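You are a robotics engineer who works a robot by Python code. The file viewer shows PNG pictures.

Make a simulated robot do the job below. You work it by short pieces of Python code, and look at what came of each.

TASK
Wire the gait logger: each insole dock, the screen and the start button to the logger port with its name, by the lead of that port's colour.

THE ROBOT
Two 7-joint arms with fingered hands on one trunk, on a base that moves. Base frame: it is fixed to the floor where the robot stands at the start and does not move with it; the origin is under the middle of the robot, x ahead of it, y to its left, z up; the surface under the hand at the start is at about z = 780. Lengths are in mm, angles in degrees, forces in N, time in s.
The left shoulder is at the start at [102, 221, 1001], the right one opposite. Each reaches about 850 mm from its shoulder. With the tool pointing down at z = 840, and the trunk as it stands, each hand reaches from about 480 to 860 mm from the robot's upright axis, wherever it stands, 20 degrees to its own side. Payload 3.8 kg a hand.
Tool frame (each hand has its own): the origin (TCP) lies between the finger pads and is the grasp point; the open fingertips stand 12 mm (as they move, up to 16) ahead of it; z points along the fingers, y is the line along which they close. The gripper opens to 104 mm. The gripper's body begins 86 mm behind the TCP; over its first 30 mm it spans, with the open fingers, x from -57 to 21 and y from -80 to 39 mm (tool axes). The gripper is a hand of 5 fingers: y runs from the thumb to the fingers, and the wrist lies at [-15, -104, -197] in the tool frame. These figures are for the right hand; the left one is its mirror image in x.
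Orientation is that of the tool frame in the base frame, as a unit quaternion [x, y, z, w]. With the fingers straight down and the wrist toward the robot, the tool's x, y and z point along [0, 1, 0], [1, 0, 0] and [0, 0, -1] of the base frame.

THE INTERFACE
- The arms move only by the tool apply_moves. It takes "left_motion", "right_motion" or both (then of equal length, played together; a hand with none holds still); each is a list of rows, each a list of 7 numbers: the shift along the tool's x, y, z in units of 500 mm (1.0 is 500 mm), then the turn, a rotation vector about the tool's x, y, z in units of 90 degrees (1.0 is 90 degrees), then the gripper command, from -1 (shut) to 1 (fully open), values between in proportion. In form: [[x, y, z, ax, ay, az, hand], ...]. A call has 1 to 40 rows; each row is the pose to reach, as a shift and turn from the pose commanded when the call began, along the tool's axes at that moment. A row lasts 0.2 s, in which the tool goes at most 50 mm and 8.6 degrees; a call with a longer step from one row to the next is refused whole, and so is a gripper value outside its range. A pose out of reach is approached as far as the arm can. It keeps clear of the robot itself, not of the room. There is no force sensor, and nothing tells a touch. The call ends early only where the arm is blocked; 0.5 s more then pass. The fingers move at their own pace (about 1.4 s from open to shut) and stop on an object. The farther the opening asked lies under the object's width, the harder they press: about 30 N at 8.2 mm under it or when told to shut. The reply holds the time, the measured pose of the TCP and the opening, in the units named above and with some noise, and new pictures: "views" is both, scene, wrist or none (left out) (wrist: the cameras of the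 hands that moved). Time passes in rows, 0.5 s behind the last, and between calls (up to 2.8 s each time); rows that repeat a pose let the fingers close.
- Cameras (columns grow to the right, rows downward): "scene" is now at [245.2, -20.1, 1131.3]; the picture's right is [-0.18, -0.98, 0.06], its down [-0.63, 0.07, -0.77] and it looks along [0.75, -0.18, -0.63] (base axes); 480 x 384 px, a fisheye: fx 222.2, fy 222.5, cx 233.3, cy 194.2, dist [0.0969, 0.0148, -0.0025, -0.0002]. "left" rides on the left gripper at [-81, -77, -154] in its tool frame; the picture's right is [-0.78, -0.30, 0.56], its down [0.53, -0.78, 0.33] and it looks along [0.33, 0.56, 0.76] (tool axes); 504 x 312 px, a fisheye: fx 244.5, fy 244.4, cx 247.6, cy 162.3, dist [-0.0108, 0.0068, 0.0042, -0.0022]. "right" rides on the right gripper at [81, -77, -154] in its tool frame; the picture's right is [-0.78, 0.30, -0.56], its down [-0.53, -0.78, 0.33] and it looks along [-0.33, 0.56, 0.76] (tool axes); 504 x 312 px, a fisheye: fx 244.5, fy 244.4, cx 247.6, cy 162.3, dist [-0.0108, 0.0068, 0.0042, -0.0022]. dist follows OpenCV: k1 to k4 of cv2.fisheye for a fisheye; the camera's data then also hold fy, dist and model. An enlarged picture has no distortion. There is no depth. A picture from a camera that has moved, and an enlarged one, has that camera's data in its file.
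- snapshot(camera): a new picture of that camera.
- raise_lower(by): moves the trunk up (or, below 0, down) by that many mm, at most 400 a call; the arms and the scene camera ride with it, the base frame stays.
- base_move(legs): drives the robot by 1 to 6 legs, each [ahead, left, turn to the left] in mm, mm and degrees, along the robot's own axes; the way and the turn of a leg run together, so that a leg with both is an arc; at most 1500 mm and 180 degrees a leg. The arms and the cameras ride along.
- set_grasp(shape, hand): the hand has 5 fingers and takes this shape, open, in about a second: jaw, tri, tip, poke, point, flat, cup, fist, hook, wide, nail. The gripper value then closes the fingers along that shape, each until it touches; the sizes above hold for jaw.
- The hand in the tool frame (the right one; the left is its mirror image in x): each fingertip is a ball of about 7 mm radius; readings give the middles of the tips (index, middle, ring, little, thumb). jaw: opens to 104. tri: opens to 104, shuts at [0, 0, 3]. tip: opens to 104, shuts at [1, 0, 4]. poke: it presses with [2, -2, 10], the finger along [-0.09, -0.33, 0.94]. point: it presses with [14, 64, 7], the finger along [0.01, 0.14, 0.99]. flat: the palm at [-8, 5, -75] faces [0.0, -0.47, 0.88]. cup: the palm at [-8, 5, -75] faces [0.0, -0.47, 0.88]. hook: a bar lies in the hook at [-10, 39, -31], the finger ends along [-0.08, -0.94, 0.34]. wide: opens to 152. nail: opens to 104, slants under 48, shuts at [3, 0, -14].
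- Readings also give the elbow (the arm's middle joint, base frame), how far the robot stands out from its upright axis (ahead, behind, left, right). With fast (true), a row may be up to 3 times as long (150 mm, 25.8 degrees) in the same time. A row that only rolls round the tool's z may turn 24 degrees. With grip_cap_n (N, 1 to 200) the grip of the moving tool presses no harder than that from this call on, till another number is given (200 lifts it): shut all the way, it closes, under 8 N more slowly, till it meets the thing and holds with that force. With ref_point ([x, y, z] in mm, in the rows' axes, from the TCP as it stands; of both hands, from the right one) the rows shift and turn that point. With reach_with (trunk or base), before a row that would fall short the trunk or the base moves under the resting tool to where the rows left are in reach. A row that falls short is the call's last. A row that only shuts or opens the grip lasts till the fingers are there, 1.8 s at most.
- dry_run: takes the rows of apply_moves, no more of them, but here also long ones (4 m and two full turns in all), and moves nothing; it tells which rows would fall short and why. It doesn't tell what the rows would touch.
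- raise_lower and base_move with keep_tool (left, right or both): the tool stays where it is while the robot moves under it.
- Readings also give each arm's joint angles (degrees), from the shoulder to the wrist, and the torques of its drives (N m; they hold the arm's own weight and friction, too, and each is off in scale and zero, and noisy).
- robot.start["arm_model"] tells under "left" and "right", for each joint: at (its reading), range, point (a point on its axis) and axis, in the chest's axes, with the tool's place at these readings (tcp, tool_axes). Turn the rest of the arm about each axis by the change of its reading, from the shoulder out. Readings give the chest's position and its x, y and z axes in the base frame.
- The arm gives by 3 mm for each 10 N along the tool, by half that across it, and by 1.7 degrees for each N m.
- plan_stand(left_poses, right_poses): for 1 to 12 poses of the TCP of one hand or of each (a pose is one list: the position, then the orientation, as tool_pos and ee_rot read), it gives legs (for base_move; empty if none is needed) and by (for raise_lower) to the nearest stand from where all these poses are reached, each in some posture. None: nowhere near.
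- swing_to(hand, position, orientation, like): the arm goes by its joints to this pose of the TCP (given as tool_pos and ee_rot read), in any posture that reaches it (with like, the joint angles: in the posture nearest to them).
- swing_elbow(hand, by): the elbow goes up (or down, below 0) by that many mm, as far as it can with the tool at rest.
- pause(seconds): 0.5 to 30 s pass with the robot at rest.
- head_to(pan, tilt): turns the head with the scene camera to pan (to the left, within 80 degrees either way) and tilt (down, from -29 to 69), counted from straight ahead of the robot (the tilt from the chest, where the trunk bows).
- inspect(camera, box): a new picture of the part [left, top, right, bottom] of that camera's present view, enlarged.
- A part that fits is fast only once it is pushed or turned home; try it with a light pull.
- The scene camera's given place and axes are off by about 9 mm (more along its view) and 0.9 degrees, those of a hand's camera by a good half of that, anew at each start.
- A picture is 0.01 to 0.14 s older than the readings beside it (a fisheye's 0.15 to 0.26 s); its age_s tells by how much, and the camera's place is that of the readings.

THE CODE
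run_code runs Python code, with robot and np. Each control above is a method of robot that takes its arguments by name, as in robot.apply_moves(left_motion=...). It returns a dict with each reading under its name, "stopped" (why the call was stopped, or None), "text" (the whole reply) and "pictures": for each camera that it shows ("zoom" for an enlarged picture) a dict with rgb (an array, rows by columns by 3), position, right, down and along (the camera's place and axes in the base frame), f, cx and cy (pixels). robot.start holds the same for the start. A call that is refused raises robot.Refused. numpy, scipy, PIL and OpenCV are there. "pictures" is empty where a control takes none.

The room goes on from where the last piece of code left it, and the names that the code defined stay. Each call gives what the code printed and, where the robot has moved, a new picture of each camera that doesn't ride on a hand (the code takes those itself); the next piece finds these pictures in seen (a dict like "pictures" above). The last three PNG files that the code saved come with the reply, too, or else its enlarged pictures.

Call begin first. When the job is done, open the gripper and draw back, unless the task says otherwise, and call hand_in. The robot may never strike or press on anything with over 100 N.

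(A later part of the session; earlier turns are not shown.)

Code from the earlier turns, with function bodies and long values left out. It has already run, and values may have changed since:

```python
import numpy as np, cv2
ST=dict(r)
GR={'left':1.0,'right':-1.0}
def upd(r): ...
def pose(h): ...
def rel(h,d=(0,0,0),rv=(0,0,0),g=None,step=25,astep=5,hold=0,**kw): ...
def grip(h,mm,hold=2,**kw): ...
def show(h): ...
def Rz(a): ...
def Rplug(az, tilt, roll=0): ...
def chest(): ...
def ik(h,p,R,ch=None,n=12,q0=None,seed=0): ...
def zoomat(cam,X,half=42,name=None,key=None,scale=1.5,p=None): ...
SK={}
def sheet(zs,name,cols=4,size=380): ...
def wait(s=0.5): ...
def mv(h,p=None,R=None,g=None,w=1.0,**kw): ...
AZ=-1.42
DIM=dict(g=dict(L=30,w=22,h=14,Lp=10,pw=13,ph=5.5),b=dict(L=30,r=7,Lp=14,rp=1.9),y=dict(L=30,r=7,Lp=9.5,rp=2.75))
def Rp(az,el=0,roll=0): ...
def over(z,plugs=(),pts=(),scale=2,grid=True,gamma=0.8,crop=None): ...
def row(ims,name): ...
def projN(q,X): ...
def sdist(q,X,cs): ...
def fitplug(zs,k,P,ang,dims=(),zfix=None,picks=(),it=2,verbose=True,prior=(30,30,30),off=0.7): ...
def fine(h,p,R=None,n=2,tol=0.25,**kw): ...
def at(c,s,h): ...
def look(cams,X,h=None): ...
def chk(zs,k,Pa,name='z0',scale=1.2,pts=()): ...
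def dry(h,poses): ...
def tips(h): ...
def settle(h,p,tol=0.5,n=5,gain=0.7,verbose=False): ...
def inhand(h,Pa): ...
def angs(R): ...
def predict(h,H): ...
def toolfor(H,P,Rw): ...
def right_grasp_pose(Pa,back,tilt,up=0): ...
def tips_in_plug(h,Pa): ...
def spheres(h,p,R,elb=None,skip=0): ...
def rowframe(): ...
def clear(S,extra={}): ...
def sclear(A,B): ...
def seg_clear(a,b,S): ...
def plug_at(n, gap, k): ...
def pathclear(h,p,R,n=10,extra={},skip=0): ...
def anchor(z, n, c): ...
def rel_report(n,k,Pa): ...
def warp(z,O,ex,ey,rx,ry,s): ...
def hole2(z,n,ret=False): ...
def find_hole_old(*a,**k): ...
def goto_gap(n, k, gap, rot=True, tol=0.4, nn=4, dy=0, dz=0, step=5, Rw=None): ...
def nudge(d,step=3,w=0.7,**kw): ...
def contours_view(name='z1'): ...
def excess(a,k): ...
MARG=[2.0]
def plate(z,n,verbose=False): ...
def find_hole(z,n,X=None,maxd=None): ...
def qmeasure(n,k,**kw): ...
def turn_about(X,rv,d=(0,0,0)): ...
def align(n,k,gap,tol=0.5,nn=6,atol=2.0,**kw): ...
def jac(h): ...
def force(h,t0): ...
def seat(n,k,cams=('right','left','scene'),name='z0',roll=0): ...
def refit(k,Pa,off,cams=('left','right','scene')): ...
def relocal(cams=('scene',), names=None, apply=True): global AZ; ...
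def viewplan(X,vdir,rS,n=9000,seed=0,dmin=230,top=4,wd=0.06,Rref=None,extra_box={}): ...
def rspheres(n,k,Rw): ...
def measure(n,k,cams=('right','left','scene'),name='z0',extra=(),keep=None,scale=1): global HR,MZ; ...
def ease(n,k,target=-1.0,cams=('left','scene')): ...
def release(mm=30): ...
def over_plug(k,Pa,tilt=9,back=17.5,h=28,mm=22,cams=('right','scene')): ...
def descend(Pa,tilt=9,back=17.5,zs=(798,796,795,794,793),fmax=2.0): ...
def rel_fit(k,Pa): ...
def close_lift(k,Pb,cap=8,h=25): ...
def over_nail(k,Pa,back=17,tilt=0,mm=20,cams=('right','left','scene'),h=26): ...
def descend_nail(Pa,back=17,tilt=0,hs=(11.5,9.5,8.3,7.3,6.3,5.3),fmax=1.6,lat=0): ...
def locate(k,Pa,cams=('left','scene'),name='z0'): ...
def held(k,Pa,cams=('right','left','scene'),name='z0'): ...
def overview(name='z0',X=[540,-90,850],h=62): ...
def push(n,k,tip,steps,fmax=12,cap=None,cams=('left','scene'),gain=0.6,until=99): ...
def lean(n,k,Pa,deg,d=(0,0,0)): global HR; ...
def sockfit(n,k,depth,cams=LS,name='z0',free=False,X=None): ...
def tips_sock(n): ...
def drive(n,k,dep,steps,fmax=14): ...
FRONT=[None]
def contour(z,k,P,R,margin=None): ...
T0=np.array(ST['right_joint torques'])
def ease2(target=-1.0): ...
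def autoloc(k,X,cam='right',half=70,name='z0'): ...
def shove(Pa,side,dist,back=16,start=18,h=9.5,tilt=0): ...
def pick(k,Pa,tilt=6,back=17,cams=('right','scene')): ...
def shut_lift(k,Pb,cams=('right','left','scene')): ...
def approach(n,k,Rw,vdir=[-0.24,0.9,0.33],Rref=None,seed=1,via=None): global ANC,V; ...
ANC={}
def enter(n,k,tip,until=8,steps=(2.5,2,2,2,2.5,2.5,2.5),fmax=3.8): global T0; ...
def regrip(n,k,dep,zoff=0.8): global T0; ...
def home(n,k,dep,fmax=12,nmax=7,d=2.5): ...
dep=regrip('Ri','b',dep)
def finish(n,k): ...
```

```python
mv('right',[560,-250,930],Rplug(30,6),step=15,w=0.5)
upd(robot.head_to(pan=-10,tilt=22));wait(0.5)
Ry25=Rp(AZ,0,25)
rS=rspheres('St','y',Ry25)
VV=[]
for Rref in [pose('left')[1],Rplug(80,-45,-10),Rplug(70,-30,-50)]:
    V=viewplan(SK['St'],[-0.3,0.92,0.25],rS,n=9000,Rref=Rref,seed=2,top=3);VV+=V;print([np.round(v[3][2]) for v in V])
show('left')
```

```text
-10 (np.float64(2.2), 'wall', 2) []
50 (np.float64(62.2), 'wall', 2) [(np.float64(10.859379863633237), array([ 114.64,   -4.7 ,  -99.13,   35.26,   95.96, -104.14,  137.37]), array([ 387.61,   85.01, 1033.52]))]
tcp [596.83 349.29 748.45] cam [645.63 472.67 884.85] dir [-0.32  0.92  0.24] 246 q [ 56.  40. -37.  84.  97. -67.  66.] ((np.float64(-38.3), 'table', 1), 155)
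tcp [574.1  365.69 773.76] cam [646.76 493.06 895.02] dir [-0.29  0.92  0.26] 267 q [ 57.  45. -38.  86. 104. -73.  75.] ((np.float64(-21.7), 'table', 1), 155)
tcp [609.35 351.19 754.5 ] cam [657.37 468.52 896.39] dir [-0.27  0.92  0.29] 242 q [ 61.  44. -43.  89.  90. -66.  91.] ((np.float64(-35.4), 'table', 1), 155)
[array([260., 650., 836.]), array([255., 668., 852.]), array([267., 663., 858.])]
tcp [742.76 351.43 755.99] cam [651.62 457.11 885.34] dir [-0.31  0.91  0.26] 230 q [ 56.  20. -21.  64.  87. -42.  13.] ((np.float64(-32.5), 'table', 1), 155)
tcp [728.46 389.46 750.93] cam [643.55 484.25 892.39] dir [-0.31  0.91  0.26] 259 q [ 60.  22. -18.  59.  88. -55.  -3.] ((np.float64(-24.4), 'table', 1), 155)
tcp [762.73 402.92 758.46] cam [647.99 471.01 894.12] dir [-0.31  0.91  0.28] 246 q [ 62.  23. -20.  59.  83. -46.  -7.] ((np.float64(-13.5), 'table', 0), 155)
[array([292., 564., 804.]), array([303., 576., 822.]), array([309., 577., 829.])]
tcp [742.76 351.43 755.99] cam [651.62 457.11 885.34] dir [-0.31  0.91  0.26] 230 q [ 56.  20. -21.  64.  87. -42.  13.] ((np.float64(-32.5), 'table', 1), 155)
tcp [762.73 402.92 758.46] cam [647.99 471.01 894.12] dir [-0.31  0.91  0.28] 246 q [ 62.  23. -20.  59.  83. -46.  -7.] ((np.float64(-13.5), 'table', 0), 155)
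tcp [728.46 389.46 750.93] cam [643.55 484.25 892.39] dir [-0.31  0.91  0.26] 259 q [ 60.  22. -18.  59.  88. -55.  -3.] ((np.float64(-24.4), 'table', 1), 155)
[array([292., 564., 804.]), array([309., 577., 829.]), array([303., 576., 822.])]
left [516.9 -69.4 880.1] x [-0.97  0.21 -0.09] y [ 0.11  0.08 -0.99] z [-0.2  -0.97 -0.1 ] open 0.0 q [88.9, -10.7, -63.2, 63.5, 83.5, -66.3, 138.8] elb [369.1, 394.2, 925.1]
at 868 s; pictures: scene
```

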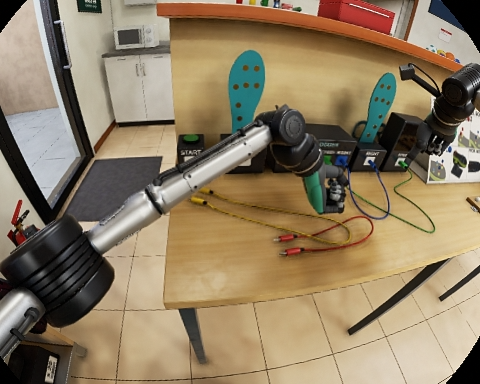

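```python
HN=(np.array([19.5,-2,-12.5]),Rplug(0,6).T@Rp(0))
HR=HN
cp,cR=chest()
for dx,dy,hd in [(0,0,0),(60,0,0),(60,0,15),(40,-40,20)]:
    o0=np.array([*ST['robot x, y, heading'][:2],0]);ch=(o0+[dx,dy,0]+Rz(hd)@(cp-o0),Rz(hd)@cR);out=[]
    for n,k,roll in [('St','y',25),('St','y',35),('Le','b',0),('Le','b',-10),('Lr','b',25),('Ly','y',10)]:
        p,R=toolfor(HN,plug_at(n,-DIM[k]['Lp']-2,k),Rp(AZ,0,roll));o=ik('right',p,R,ch=ch,n=1,q0=[110,30,-90,60,70,-95,130])
        out.append((n,roll,(round(o[0][0]),np.round(o[0][1]).astype(int).tolist()) if o else None,clear(spheres('right',p,R)[4:])[:2]))
    print(dx,dy,hd);[print('   ',o) for o in out]
```

```text
0 0 0
    ('St', 25, (14, [110, -9, -87, 24, 76, -96, 127]), (np.float64(40.7), 'wall'))
    ('St', 35, (24, [110, 1, -88, 38, 85, -90, 132]), (np.float64(40.7), 'wall'))
    ('Le', 0, (11, [114, 4, -104, 42, 71, -104, 128]), (np.float64(17.2), 'insL'))
    ('Le', -10, (7, [110, -3, -102, 33, 59, -108, 124]), (np.float64(33.8), 'start'))
    ('Lr', 25, (23, [113, 34, -94, 60, 81, -92, 120]), (np.float64(40.2), 'insL'))
    ('Ly', 10, (19, [114, 34, -98, 60, 70, -96, 118]), (np.float64(40.4), 'wall'))
60 0 0
    ('St', 25, (21, [117, 8, -100, 61, 90, -94, 147]), (np.float64(40.7), 'wall'))
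    ('St', 35, (24, [114, 15, -95, 67, 91, -88, 148]), (np.float64(40.7), 'wall'))
    ('Le', 0, (12, [123, 14, -114, 69, 84, -103, 143]), (np.float64(17.2), 'insL'))
    ('Le', -10, (8, [123, 7, -119, 65, 82, -107, 143]), (np.float64(33.8), 'start'))
    ('Lr', 25, (22, [116, 46, -97, 82, 83, -93, 130]), (np.float64(40.2), 'insL'))
    ('Ly', 10, (17, [118, 46, -102, 82, 73, -98, 128]), (np.float64(40.4), 'wall'))
60 0 15
    ('St', 25, (15, [120, 36, -102, 84, 90, -94, 157]), (np.float64(40.7), 'wall'))
    ('St', 35, (16, [115, 43, -95, 89, 89, -89, 156]), (np.float64(40.7), 'wall'))
    ('Le', 0, (8, [128, 42, -116, 90, 82, -107, 151]), (np.float64(17.2), 'insL'))
    ('Le', -10, (5, [130, 34, -124, 87, 83, -110, 152]), (np.float64(33.8), 'start'))
    ('Lr', 25, (17, [109, 74, -87, 97, 78, -98, 132]), (np.float64(40.2), 'insL'))
    ('Ly', 10, (11, [111, 74, -91, 97, 66, -104, 128]), (np.float64(40.4), 'wall'))
40 -40 20
    ('St', 25, (15, [119, 36, -102, 80, 90, -95, 157]), (np.float64(40.7), 'wall'))
    ('St', 35, (15, [114, 43, -94, 85, 89, -90, 157]), (np.float64(40.7), 'wall'))
    ('Le', 0, (8, [127, 42, -117, 86, 83, -107, 152]), (np.float64(17.2), 'insL'))
    ('Le', -10, (5, [129, 34, -124, 82, 84, -110, 152]), (np.float64(33.8), 'start'))
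    ('Lr', 25, (17, [109, 75, -87, 96, 78, -98, 135]), (np.float64(40.2), 'insL'))
    ('Ly', 10, (10, [111, 76, -91, 97, 67, -105, 131]), (np.float64(40.4), 'wall'))
at 868 s; pictures: none, as the robot has not moved
```

```python
Rst=Rp(AZ,0,33);rS=rspheres('St','y',Rst)
V=viewplan(SK['St'],[-0.27,0.9,0.34],rS,n=9000,Rref=pose('left')[1],seed=3,top=4,dmin=330,extra_box=dict(low=(-600,200,-600,900,0,790)));print([np.round(v[3][2]) for v in V])
```

```text
-10 (np.float64(42.2), 'wall', 2) [(np.float64(23.144289828438275), array([110.4 ,   0.14, -88.52,  37.37,  83.77, -91.31, 132.  ]), array([ 392.07,   60.81, 1017.8 ]))]
50 (np.float64(69.1), 'insL', 2) [(np.float64(24.012145096850702), array([114.8 ,  13.33, -95.73,  66.65,  91.06, -89.16, 147.99]), array([ 389.75,   -6.74, 1036.32]))]
tcp [559.99 395.82 852.4 ] cam [630.98 548.88 940.37] dir [-0.28  0.9   0.34] 336 q [ 79.  57. -53.  97. 111. -85. 151.] ((np.float64(46.1), 'table', 1), 155)
tcp [554.27 373.53 926.42] cam [630.61 547.58 935.8 ] dir [-0.28  0.9   0.33] 334 q [ 70.  56. -41.  95. 130. -80. 144.] ((np.float64(54.2), 'table', 1), 155)
tcp [572.71 385.93 861.55] cam [635.83 540.13 953.45] dir [-0.27  0.88  0.39] 332 q [ 63.  55. -36.  99. 106. -77. 125.] ((np.float64(41.3), 'table', 1), 155)
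tcp [581.53 372.93 901.12] cam [626.31 554.2  937.74] dir [-0.29  0.9   0.33] 342 q [ 67.  53. -36.  98. 114. -77. 157.] ((np.float64(54.2), 'table', 1), 155)
[array([263., 707., 937.]), array([254., 705., 913.]), array([245., 702., 894.]), array([257., 698., 901.])]
at 868 s; pictures: none, as the robot has not moved
```

```python
pv,Rv=V[2][0],V[2][1]
p0,R0=pose('left')
mv('left',[530,100,910],None,step=15,w=0.5);print(ST['stands out'])
mv('left',[560,280,900],Rv,step=15,w=0.5);print(ST['stands out'],ST['left_elbow'])
mv('left',pv,Rv,step=10,w=0.5);print(ST['stands out'],ST['left_elbow']);show('left')
upd(robot.set_grasp(shape='poke',hand='right'));GR['right']=1.0
print(pathclear('right',[590,170,880],Rplug(62,0)))
mv('right',[540,-20,930],Rplug(55,5),step=20,w=0);mv('right',[600,170,880],Rplug(62,0),step=15);show('right')
c=autoloc('y',[640,225,788],half=65)
zs=look(['right','left','scene'],[640,235,788],{'right':50,'left':50,'scene':50});row([over(z,scale=1,grid=False) for z in zs],'z1')
```

```text
[596.0, 316.0, 373.0, 564.0]
[596.0, 316.0, 506.0, 564.0] [288.9, 679.8, 930.5]
[601.0, 316.0, 541.0, 564.0] [243.1, 723.2, 931.6]
left [572.6 384.9 862. ] x [-0.99 -0.1  -0.04] y [ 0.03  0.08 -1.  ] z [ 0.1  -0.99 -0.08] open 0.0 q [74.5, 61.0, -52.1, 99.6, 113.8, -68.8, 122.4] elb [243.1, 723.2, 931.6]
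((np.float64(82.8), 'table', 0), 169)
right [598.5 171.4 880.7] x [0.47 0.88 0.  ] y [ 0.88 -0.47 -0.01] z [-0.    0.01 -1.  ] open 0.0 q [117.4, 31.0, -90.5, 100.5, 62.2, -96.7, 94.6] elb [359.1, -92.7, 1056.8]
(array([659.17, 232.21, 788.2 ]), array([72.24,  0.  ,  0.  ])) 301
(array([614.83, 220.93, 788.2 ]), array([-106.89,    0.  ,    0.  ])) 249
at 887 s; pictures: scene, z0.png, z1.png
```

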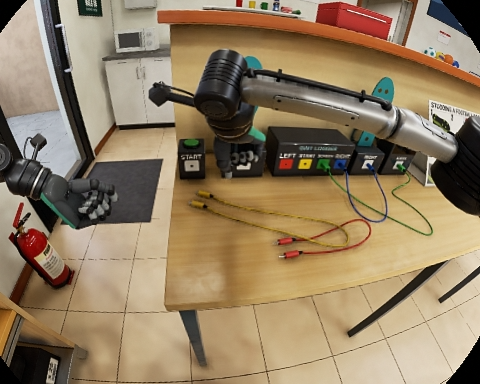

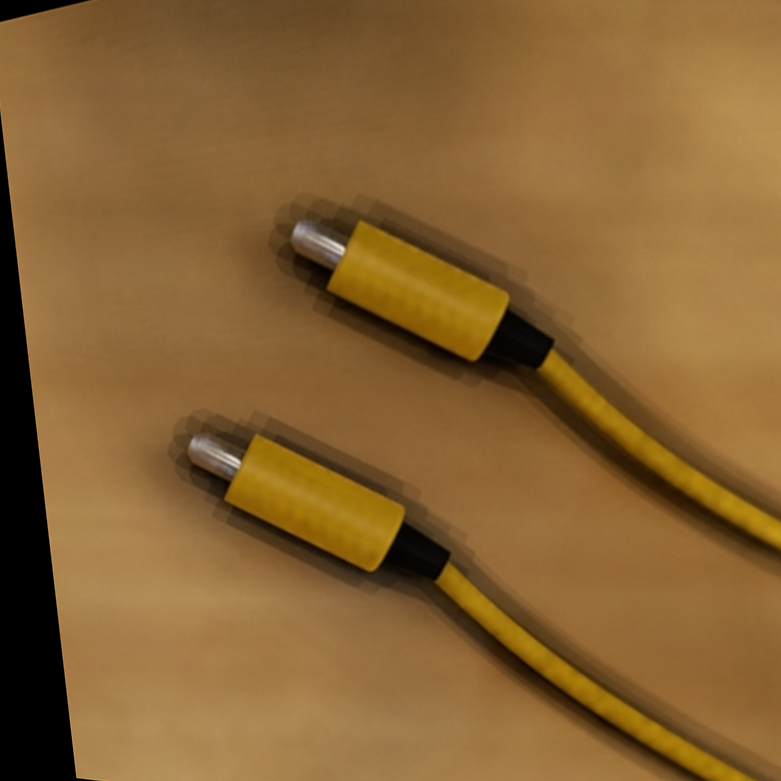

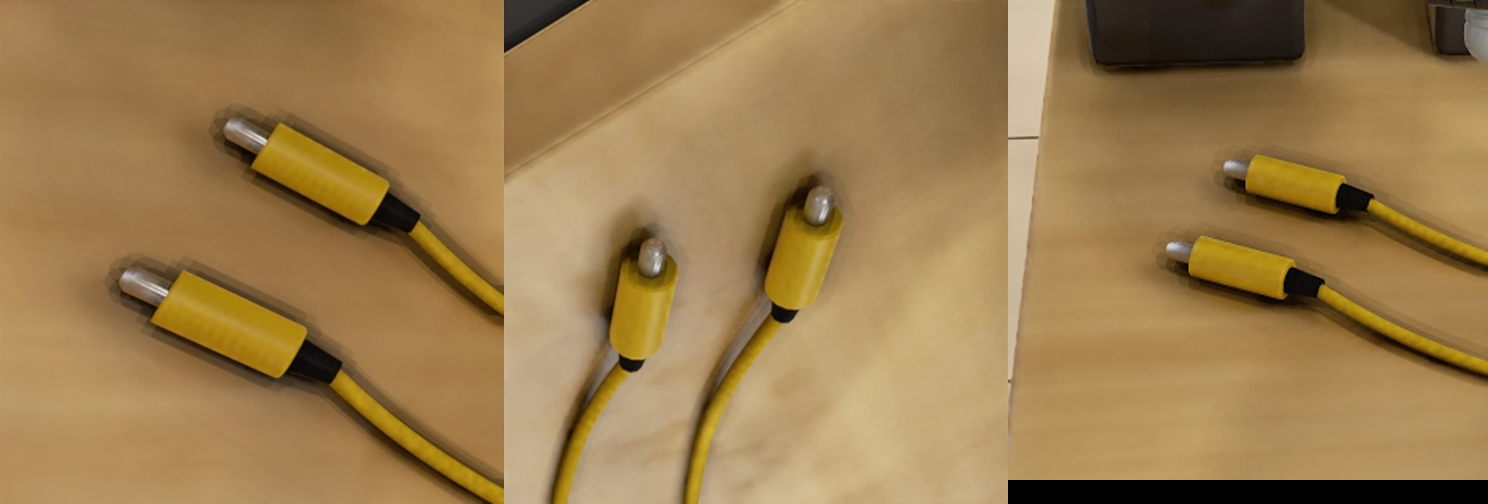

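```python
excess0=excess
def excess(a,k):
    if k=='y':
        a=a.astype('f4');return a[...,1]-1.9*a[...,2]-np.maximum(0,0.66*a[...,0]-a[...,1])*2
    return excess0(a,k)
MARG[0]=3
Y1=fitplug(zs,'y',[660,233.5,788.5],[64,0,0],dims=('L','r'),off=1);MZ=zs
Y2=fitplug(zs,'y',[625,251,788.5],[64,0,0],dims=('L','r'),off=1);MARG[0]=2
ims=[]
for z,(cs,s) in zip(zs,fitplug.CS):
    a=over(z,[('y',Y1[0],Rp(*Y1[1]))],scale=2,grid=False,crop=None)
    for cc in cs: cv2.circle(a,(int(cc[0]*2+1),int(cc[1]*2+1)),1,(0,0,255),-1)
    ims.append(a[150:850,150:850])
row(ims,'z0')
```

```text
y P [663.08 232.93 786.6 ] ang [ 63.4   -0.33 -14.17] {'L': 28.11, 'r': 5.84} off [-0.36 -0.06 -0.32  0.51 -0.41 -0.66] [(167, 0.09), (117, 0.07), (149, 0.11)]
y P [627.69 250.23 786.49] ang [63.81 -0.03 27.78] {'L': 28.13, 'r': 5.87} off [-0.27 -0.26 -0.54  0.37 -0.26 -0.63] [(171, 0.06), (107, 0.07), (153, 0.08)]
at 887 s; pictures: none, as the robot has not moved
```

```python
Y2=(np.array([626.5,250.5,788.2]),np.array([63.8,0,0]));Y1=(np.array([662,233.2,788.2]),np.array([63.4,0,0]))
shove(Y2,1,26,back=17,start=19,h=9.5)
mv('right',[600,170,880],Rplug(62,0),step=12)
c=autoloc('y',[630,235,788],half=70)
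print(clear(spheres('right',Y1[0]+[-8,-16,14],Rplug(63.4,6))[1:],{}))
```

```text
(np.float64(61.6), 'table', 0)
(array([663.73, 233.06, 788.2 ]), array([62.78,  0.  ,  0.  ])) 375
(array([606.15, 261.12, 788.2 ]), array([72.25,  0.  ,  0.  ])) 358
(np.float64(25.2), 'table', 0)
at 901 s; pictures: scene, z0.png
```

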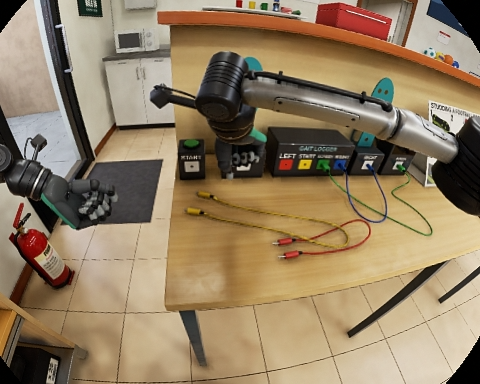

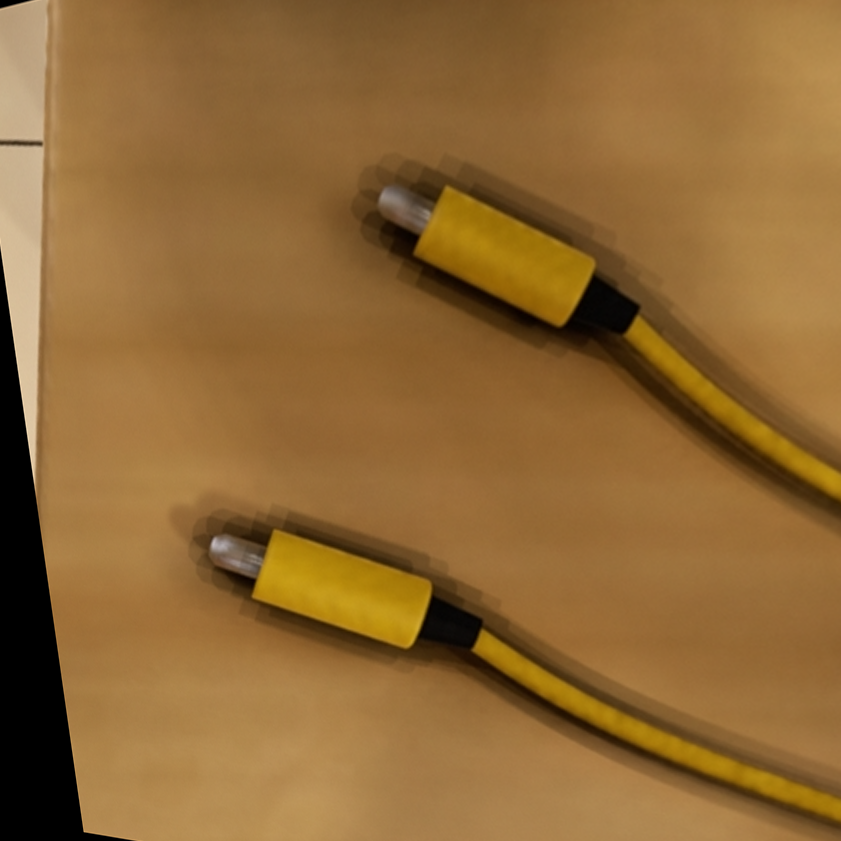

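```python
upd(robot.set_grasp(shape='nail',hand='right'));grip('right',22,grip_cap_n=5)
Pb,t=pick('y',c[0],tilt=8,back=18,cams=('right','left','scene'))
if t[:,2].max()<2.2 and -23<t[:,0].mean()<-13: Pa,HR=shut_lift('y',Pb)
```

```text
y P [661.69 232.9  788.19] ang [63.65  0.09  0.41] {} off [-0.   -0.   -0.68  1.94  1.62 -0.36] [(117, 0.05), (91, 0.06), (64, 0.11)]
11 [0.5  0.72 0.38] F [-0.38  0.24 -0.3 ] tips z [10.46 12.38]
8.8 [-0.    0.92 -0.52] F [-0.19  0.22 -0.26] tips z [7.36 9.28]
7.6 [-1.5  -1.18  0.28] F [ 0.05 -0.1  -0.95] tips z [6.96 8.88]
6.6 [1.8  0.72 0.48] F [ 0.08  0.17 -0.45] tips z [6.16 8.08]
5.6 [-0.    0.72 -0.62] F [-0.32  0.34 -2.92] tips z [4.59 5.35]
y P [661.39 234.17 788.29] ang [63.65 -0.05 -0.02] {} off [-0.  0.] [(148, 0.05)]
[-18.5  -18.61  -1.4  -34.97   3.    30.29 -16.85  18.17  -0.64]
8.6 [[4.1, 9.7, -13.5], [-9.0, -4.5, -50.3], [-25.6, -7.4, -58.1], [-36.0, -7.3, -65.3], [4.0, -12.9, -15.7]]
y P [660.93 231.92 809.02] ang [64.72 -0.21 13.63] {} off [-0.   -0.   -0.65  0.33  0.66  0.08] [(116, 0.09), (86, 0.06), (29, 0.09)]
921.2 in hand [ 19.02  -0.98 -10.6 ] [-1.79  8.13  0.25] open 7.1 [-16.75  -9.57   0.48 -16.    12.92   2.2 ]
at 921 s; pictures: scene, z0.png
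```

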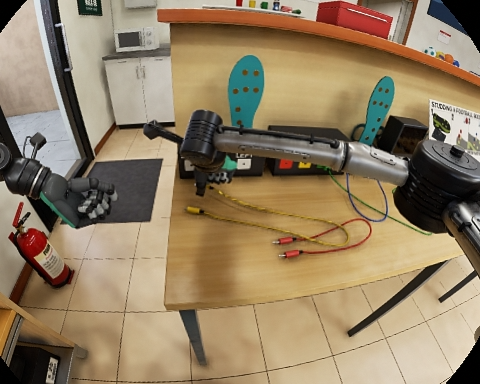

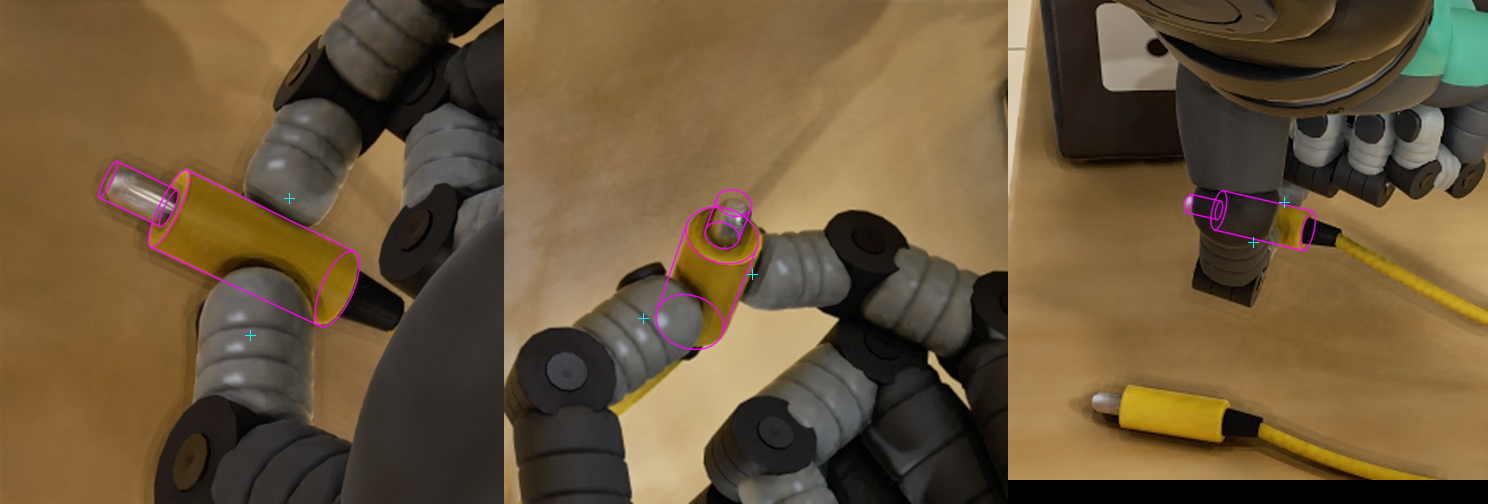

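```python
W=[([620,170,900],65,8),([570,100,1030],68,30),([560,120,1160],70,50),([545,190,1230],75,55)]
r=dry('right',[toolfor(HR,P,Rp(az,el)) for P,az,el in W])
ims=[]
for P,az,el in W:
    mv('right',*toolfor(HR,P,Rp(az,el)),step=7,astep=3,w=1);print(ST['right_opening'],ST['right_elbow'])
    ims.append(zoomat('scene',[540,100,830],105))
row([over(z,scale=1.6,grid=False) for z in ims[2:]],'z0');show('right')
```

```text
every row is in reach
right fingertips at the last pose, as now bent (base frame): [[552.0, 178.0, 1217.0], [529.0, 139.0, 1226.0], [522.0, 127.0, 1214.0], [519.0, 118.0, 1207.0], [531.0, 184.0, 1218.0]]
7.0 [330.9, -141.9, 1039.8]
7.0 [226.3, -229.9, 1037.4]
6.9 [228.2, -224.9, 1060.6]
6.4 [273.1, -192.7, 1091.4]
right [ 546.6  190.  1208.2] x [0.14 0.43 0.89] y [ 0.96 -0.28 -0.02] z [ 0.24  0.86 -0.46] open 6.4 q [127.8, 54.5, -63.0, 109.8, 85.4, -65.1, 104.1] elb [273.1, -192.7, 1091.4]
at 942 s; pictures: scene, z0.png
```

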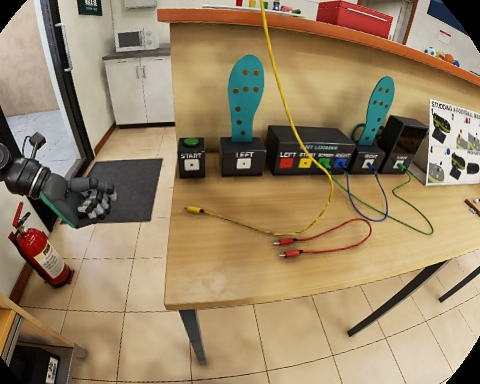

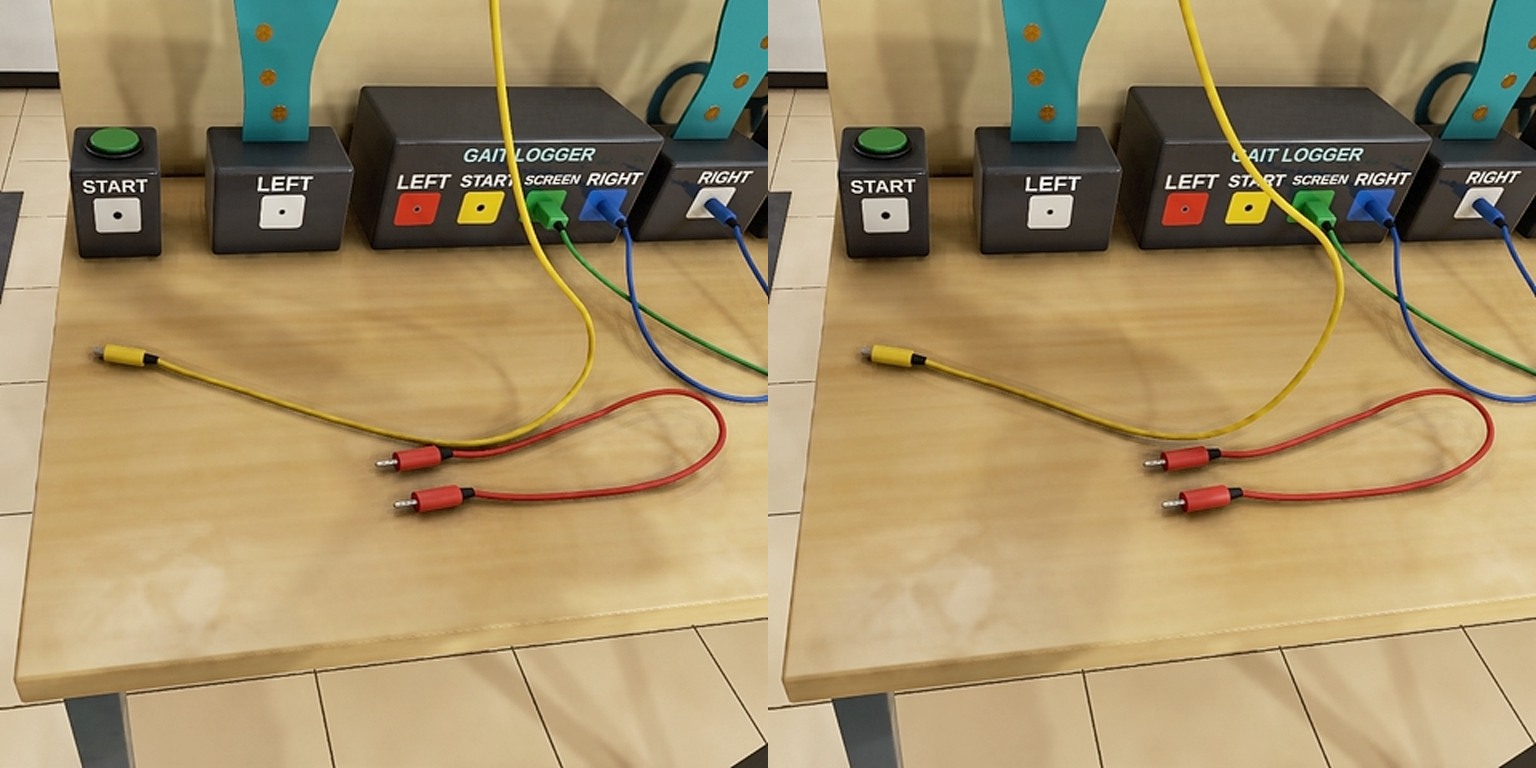

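```python
W=[([520,215,1300],80,58),([490,220,1345],85,60),([440,170,1290],85,60),([420,100,1220],80,55)]
r=dry('right',[toolfor(HR,P,Rp(az,el)) for P,az,el in W])
print([np.round(toolfor(HR,P,Rp(az,el))[0]+toolfor(HR,P,Rp(az,el))[1]@np.array([-15,-104,-197])) for P,az,el in W],[np.round(toolfor(HR,P,Rp(az,el))[0]+toolfor(HR,P,Rp(az,el))[1]@np.array([88,-86,-171])) for P,az,el in W])
ims=[]
for P,az,el in W[:2]:
    mv('right',*toolfor(HR,P,Rp(az,el)),step=6,astep=3,w=1.5);print(ST['right_opening'],ST['right_elbow'])
    ims.append(zoomat('scene',[520,130,830],110))
row([over(z,scale=1.6,grid=False) for z in ims],'z0');show('right')
```

```text
every row is in reach
right fingertips at the last pose, as now bent (base frame): [[427.0, 89.0, 1208.0], [407.0, 48.0, 1216.0], [402.0, 35.0, 1204.0], [399.0, 26.0, 1196.0], [405.0, 92.0, 1208.0]]
[array([ 385.,   53., 1347.]), array([ 370.,   46., 1386.]), array([ 320.,   -4., 1331.]), array([ 286.,  -59., 1277.])] [array([ 417.,  114., 1430.]), array([ 396.,  106., 1471.]), array([ 346.,   56., 1416.]), array([ 319.,    6., 1356.])]
6.4 [289.6, -165.7, 1116.3]
6.4 [287.8, -152.4, 1138.4]
right [ 488.9  221.6 1322.6] x [0.06 0.37 0.93] y [ 0.99 -0.11 -0.02] z [ 0.09  0.92 -0.37] open 6.4 q [138.0, 44.2, -57.3, 95.2, 98.2, -69.9, 98.6] elb [287.8, -152.4, 1138.4]
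at 950 s; pictures: scene, z0.png
```

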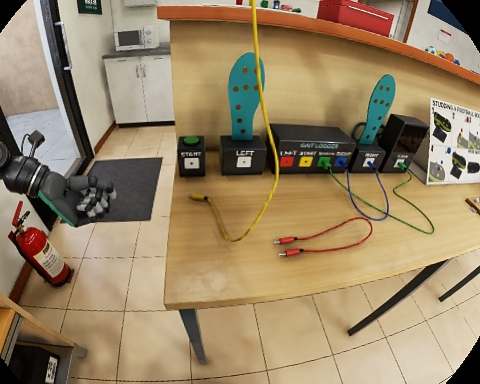

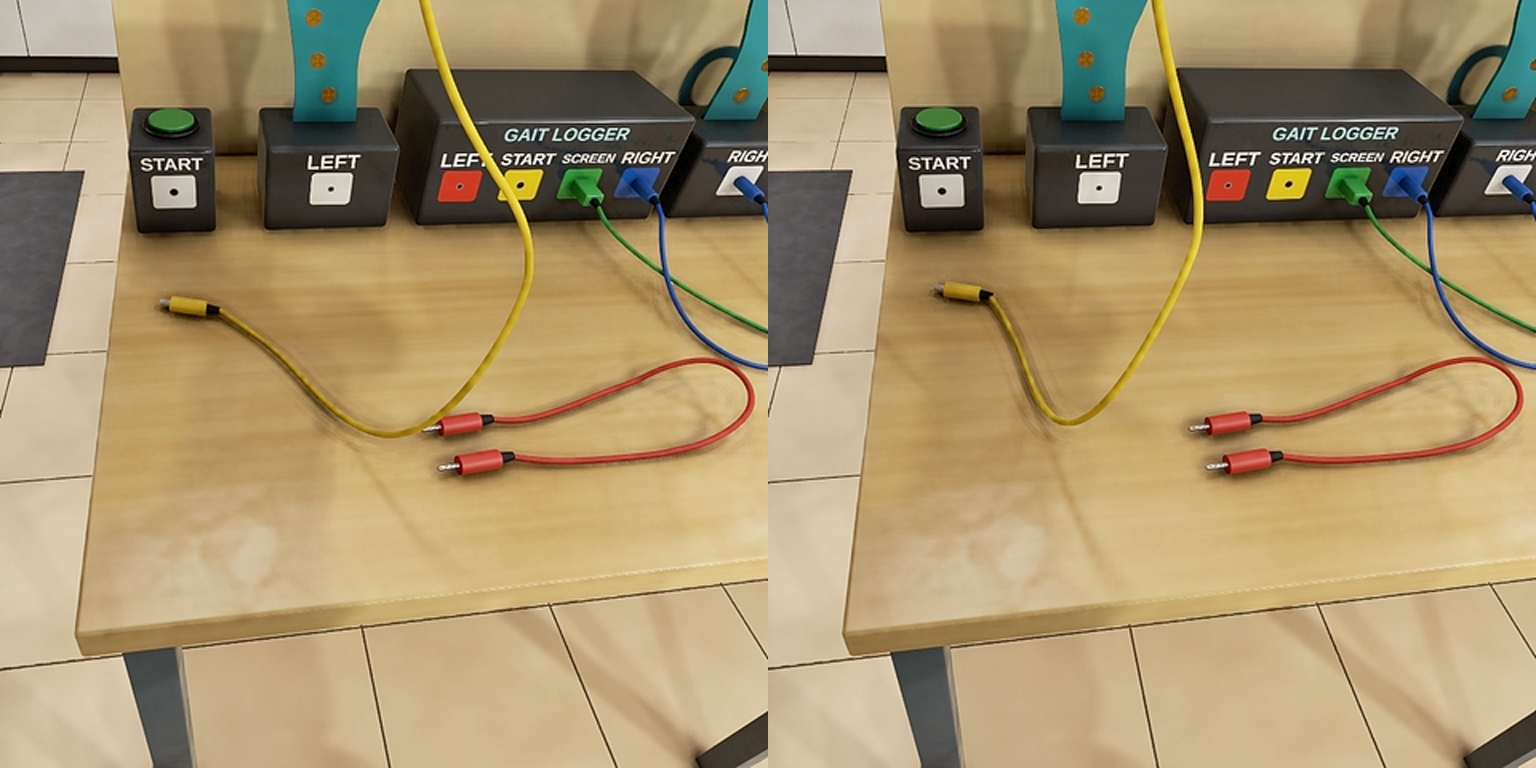

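```python
W=[([420,170,1300],85,60),([395,110,1220],85,55),([405,50,1140],80,45)]
r=dry('right',[toolfor(HR,P,Rp(az,el)) for P,az,el in W])
ims=[]
for P,az,el in W:
    r=mv('right',*toolfor(HR,P,Rp(az,el)),step=6,astep=3,w=1.2);print(ST['right_opening'],ST['right_elbow'],predict('right',HR))
    ims.append(zoomat('scene',[500,80,800],115))
row([over(z,scale=1.2,grid=False) for z in ims],'z0');show('right')
```

```text
every row is in reach
right fingertips at the last pose, as now bent (base frame): [[413.0, 36.0, 1131.0], [393.0, -3.0, 1147.0], [388.0, -18.0, 1137.0], [385.0, -28.0, 1132.0], [391.0, 39.0, 1131.0]]
5.4 [235.9, -212.1, 1098.5] (array([ 421.34,  168.2 , 1300.11]), array([85.16, 60.04, -0.37]))
5.3 [147.5, -254.5, 1046.5] (array([ 394.85,  112.96, 1222.28]), array([84.65, 54.77,  0.69]))
5.7 [68.3, -258.5, 1026.1] (array([ 404.23,   48.55, 1140.28]), array([79.78, 44.77,  0.11]))
right [ 404.1   45.5 1118.7] x [0.14 0.59 0.8 ] y [ 0.98 -0.2  -0.02] z [ 0.14  0.78 -0.6 ] open 5.7 q [116.9, 99.6, -49.2, 132.2, 118.8, -65.4, 74.2] elb [68.3, -258.5, 1026.1]
at 965 s; pictures: scene, z0.png
```

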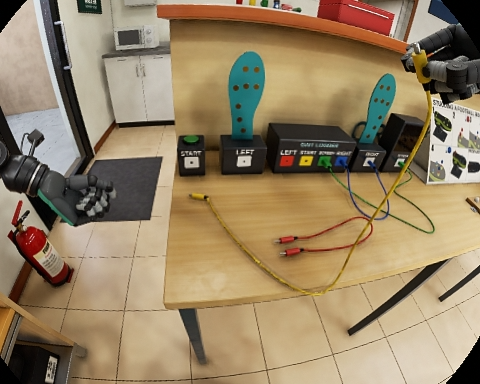

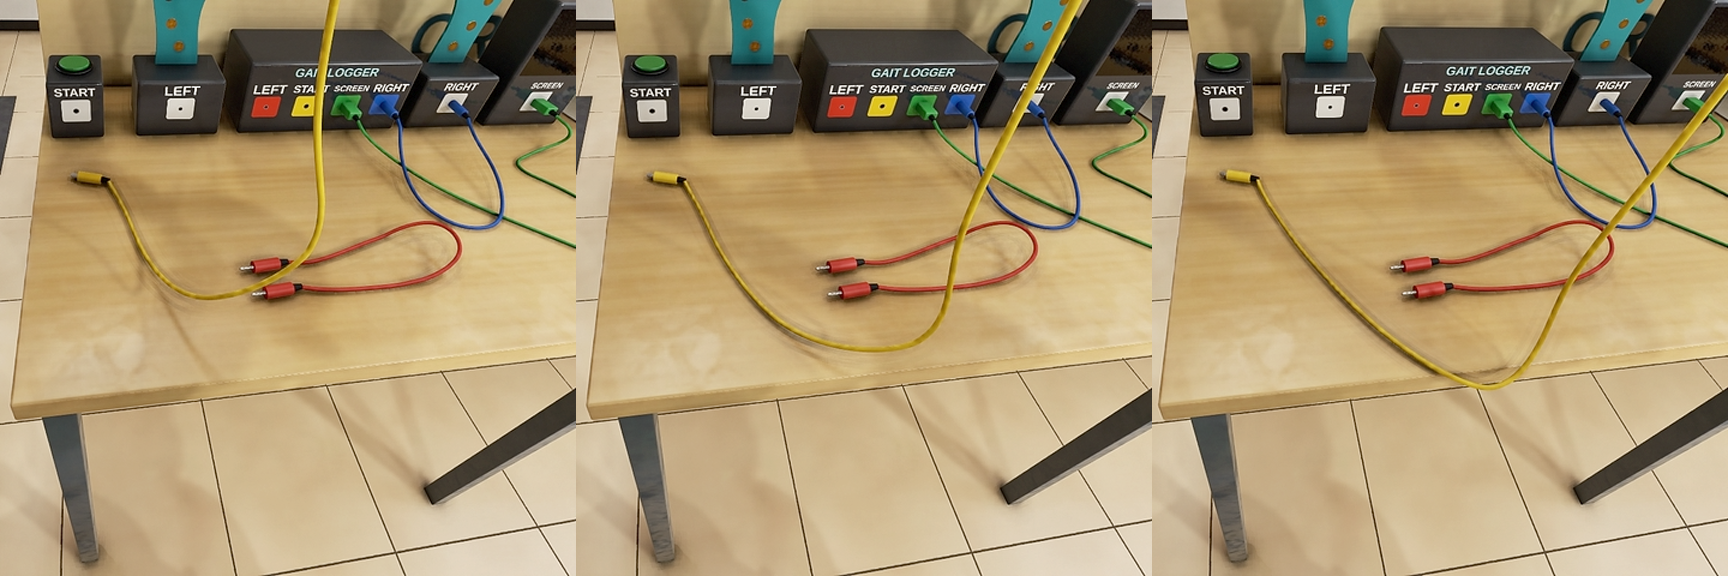

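```python
Rly=Rp(AZ,0,10)
W=[([490,0,1140],65,45,0),([550,-55,1040],45,30,0),([595,-70,930],20,12,5),([620,-64,850],AZ,0,10)]
r=dry('right',[toolfor(HR,P,Rp(az,el,ro)) for P,az,el,ro in W])
ims=[]
for P,az,el,ro in W:
    r=mv('right',*toolfor(HR,P,Rp(az,el,ro)),step=6,astep=3,w=1);print(ST['right_opening'])
    ims.append(zoomat('scene',[500,60,800],115))
row([over(z,scale=1.6,grid=False) for z in (ims[1],ims[3])],'z0');show('right')
upd(robot.head_to(pan=-25,tilt=22));wait(0.5)
V=viewplan(SK['Ly'],[-0.17,0.92,0.33],rspheres('Ly','y',Rly),n=14000,Rref=pose('left')[1],seed=3,top=4,dmin=260,extra_box=dict(low=(-600,200,-600,900,0,790)));print([np.round(v[3][2]) for v in V])
```

```text
every row is in reach
right fingertips at the last pose, as now bent (base frame): [[606.0, -71.0, 849.0], [587.0, -66.0, 891.0], [570.0, -64.0, 895.0], [558.0, -63.0, 899.0], [607.0, -50.0, 853.0]]
5.6
5.3
5.3
5.5
right [604.2 -62.4 834.9] x [ 0.99 -0.07  0.13] y [-0.05 -0.98 -0.17] z [ 0.14  0.16 -0.98] open 5.5 q [99.1, 51.5, -73.5, 93.3, 58.7, -112.5, 129.3] elb [300.9, -177.1, 988.2]
-10 (np.float64(45.3), 'wall', 2) [(np.float64(19.74826586314495), array([112.72,  34.17, -97.61,  60.42,  68.99, -95.25, 121.67]), array([ 354.33, -106.85, 1030.64]))]
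50 (np.float64(73.3), 'insL', 2) [(np.float64(17.113803348040037), array([ 116.64,   45.82, -101.37,   82.45,   71.49,  -97.89,  131.47]), array([ 319.52, -156.34, 1041.2 ]))]
tcp [562.4   82.6  897.75] cam [668.07 238.77 923.27] dir [-0.15  0.94  0.31] 322 q [ 82.  17. -63.  78. 116. -58. 128.] ((np.float64(41.6), 'start', 6), 74)
tcp [576.13  49.61 868.69] cam [667.79 212.23 905.54] dir [-0.17  0.95  0.28] 291 q [ 97.   8. -77.  64. 121. -65. 162.] ((np.float64(32.9), 'start', 6), 58)
tcp [577.01  89.73 876.45] cam [660.12 252.22 930.26] dir [-0.17  0.94  0.31] 338 q [ 97.  19. -78.  78. 116. -58. 158.] ((np.float64(44.3), 'table', 1), 90)
tcp [584.61  55.69 901.34] cam [666.33 222.19 943.84] dir [-0.16  0.91  0.38] 314 q [ 95.  13. -74.  74. 114. -56. 155.] ((np.float64(51.3), 'table', 1), 48)
[array([360., 537., 901.]), array([385., 486., 964.]), array([378., 541., 967.]), array([381., 516., 958.])]
at 987 s; pictures: scene, z0.png
```

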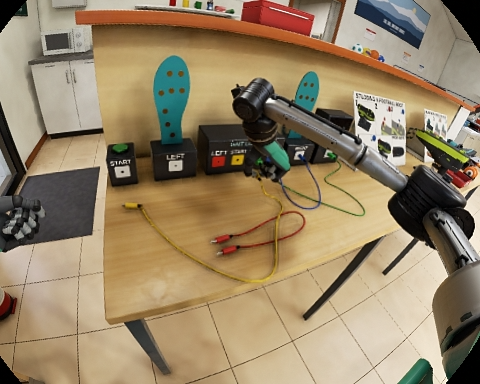

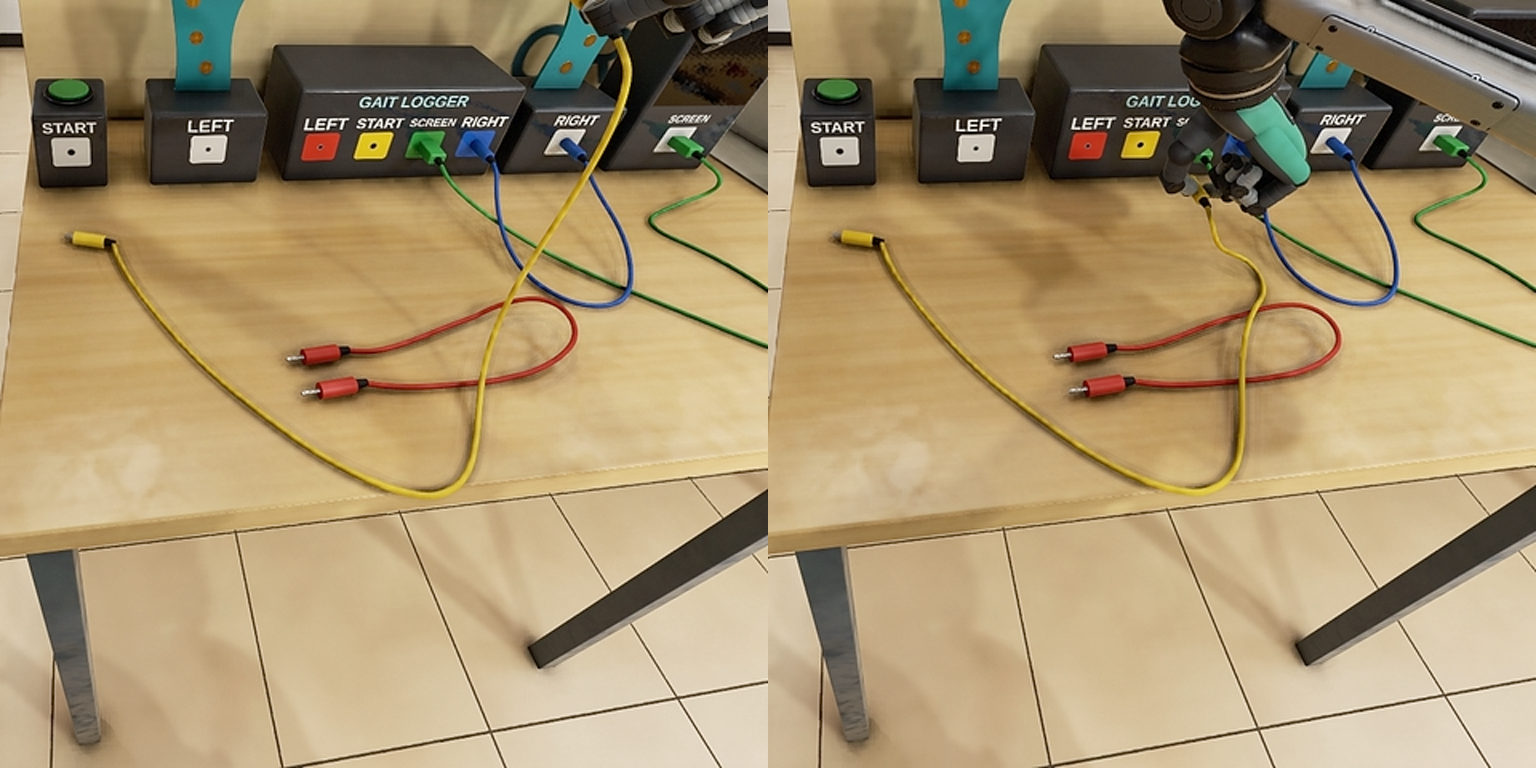

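```python
Rly=Rp(AZ,0,0);rspheres('Ly','y',Rly)
mv('left',V[2][0]+[0,60,15],V[2][1],step=15,astep=4,w=0);mv('left',V[2][0],V[2][1],step=10,astep=4,w=0);show('left')
mv('right',*toolfor(HR,plug_at('Ly',70,'y')+[0,0,5],Rly),step=6,astep=2.5)
Pa,HR=held('y',predict('right',HR),name='z2')
mv('right',*toolfor(HR,plug_at('Ly',55,'y'),Rly),step=6,astep=2.5)
ANC={};Pa,tip=measure('Ly','y',name='z1')
mv('right',*toolfor(HR,plug_at('Ly',22,'y'),Rly),step=5,astep=2);show('right')
Pa,tip=measure('Ly','y');print(clear(spheres('right',*pose('right'))[4:]))
```

```text
-10 (np.float64(21.0), 'insL', 2) [(np.float64(16.299613526713145), array([ 113.07,   30.45, -101.31,   60.21,   63.04,  -98.7 ,  123.85]), array([ 362.7 ,  -90.06, 1031.08]))]
50 (np.float64(52.5), 'insL', 2) [(np.float64(13.307994390243366), array([ 118.55,   41.28, -106.79,   82.28,   67.21, -101.69,  134.19]), array([ 332.51, -138.49, 1048.51]))]
left [577.3  89.3 875.7] x [-0.92 -0.15  0.37] y [-0.38  0.02 -0.93] z [ 0.13 -0.99 -0.08] open 0.0 q [88.9, 16.5, -66.1, 79.1, 103.9, -65.4, 161.4] elb [373.6, 535.4, 928.0]
y P [639.76 -60.48 827.89] ang [-3.01  1.36  4.76] {} off [ 0.    0.01  1.87  1.13  0.12 -0.35] [(123, 0.1), (56, 0.11), (89, 0.08)]
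994.7 in hand [20.06 -0.51 -8.57] [-0.32  6.67  0.04] open 5.7 [-16.56  -9.92   2.02 -17.54  12.39   4.61]
   right anchor [-0.6   0.56 -0.37]
   left anchor [ 1.22 -0.16  1.12]
  plate scene {'l': (18.32, 80), 't': (16.33, 42), 'b': (15.85, 23)}
   scene anchor [-0.2  -0.21 -0.12]
y P [650.14 -61.43 825.86] ang [ 1.38 -0.16 -0.74] {} off [ 0.01 -0.    0.01  0.03 -0.08  0.03] [(108, 0.06), (49, 0.09), (94, 0.1)]
   in hand [18.72 -3.51 -9.01] [-3.47  6.92 -0.34] open 5.7
Ly: tip (ahead,left,up) [-56.86   1.01   0.87] yaw,pitch,roll [ 2.8  -0.16 -0.74]
right [666.7 -63.9 814.7] x [ 0.99 -0.08  0.12] y [-0.08 -1.   -0.01] z [ 0.12  0.   -0.99] open 5.7 q [104.2, 37.1, -84.4, 71.6, 52.7, -109.0, 125.1] elb [348.5, -120.6, 998.2]
   right no hole
   left anchor [ 1.14 -0.18  1.15]
  plate scene {'r': (17.88, 80), 't': (16.26, 23), 'b': (15.8, 26)}
   scene anchor [-0.13 -0.05 -0.15]
y P [685.57 -62.55 824.39] ang [-2.29 -1.18  0.51] {} off [-1.83 -0.37 -0.05 -0.04 -0.01 -0.22] [(86, 0.06), (76, 0.06), (73, 0.16)]
   in hand [19.74 -3.04 -7.28] [-2.5   8.29  0.06] open 5.7
Ly: tip (ahead,left,up) [-21.42   0.15  -0.76] yaw,pitch,roll [-0.87 -1.18  0.51]
(np.float64(34.0), 'insL', 2)
at 999 s; pictures: scene, z2.png, z1.png, z0.png
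```

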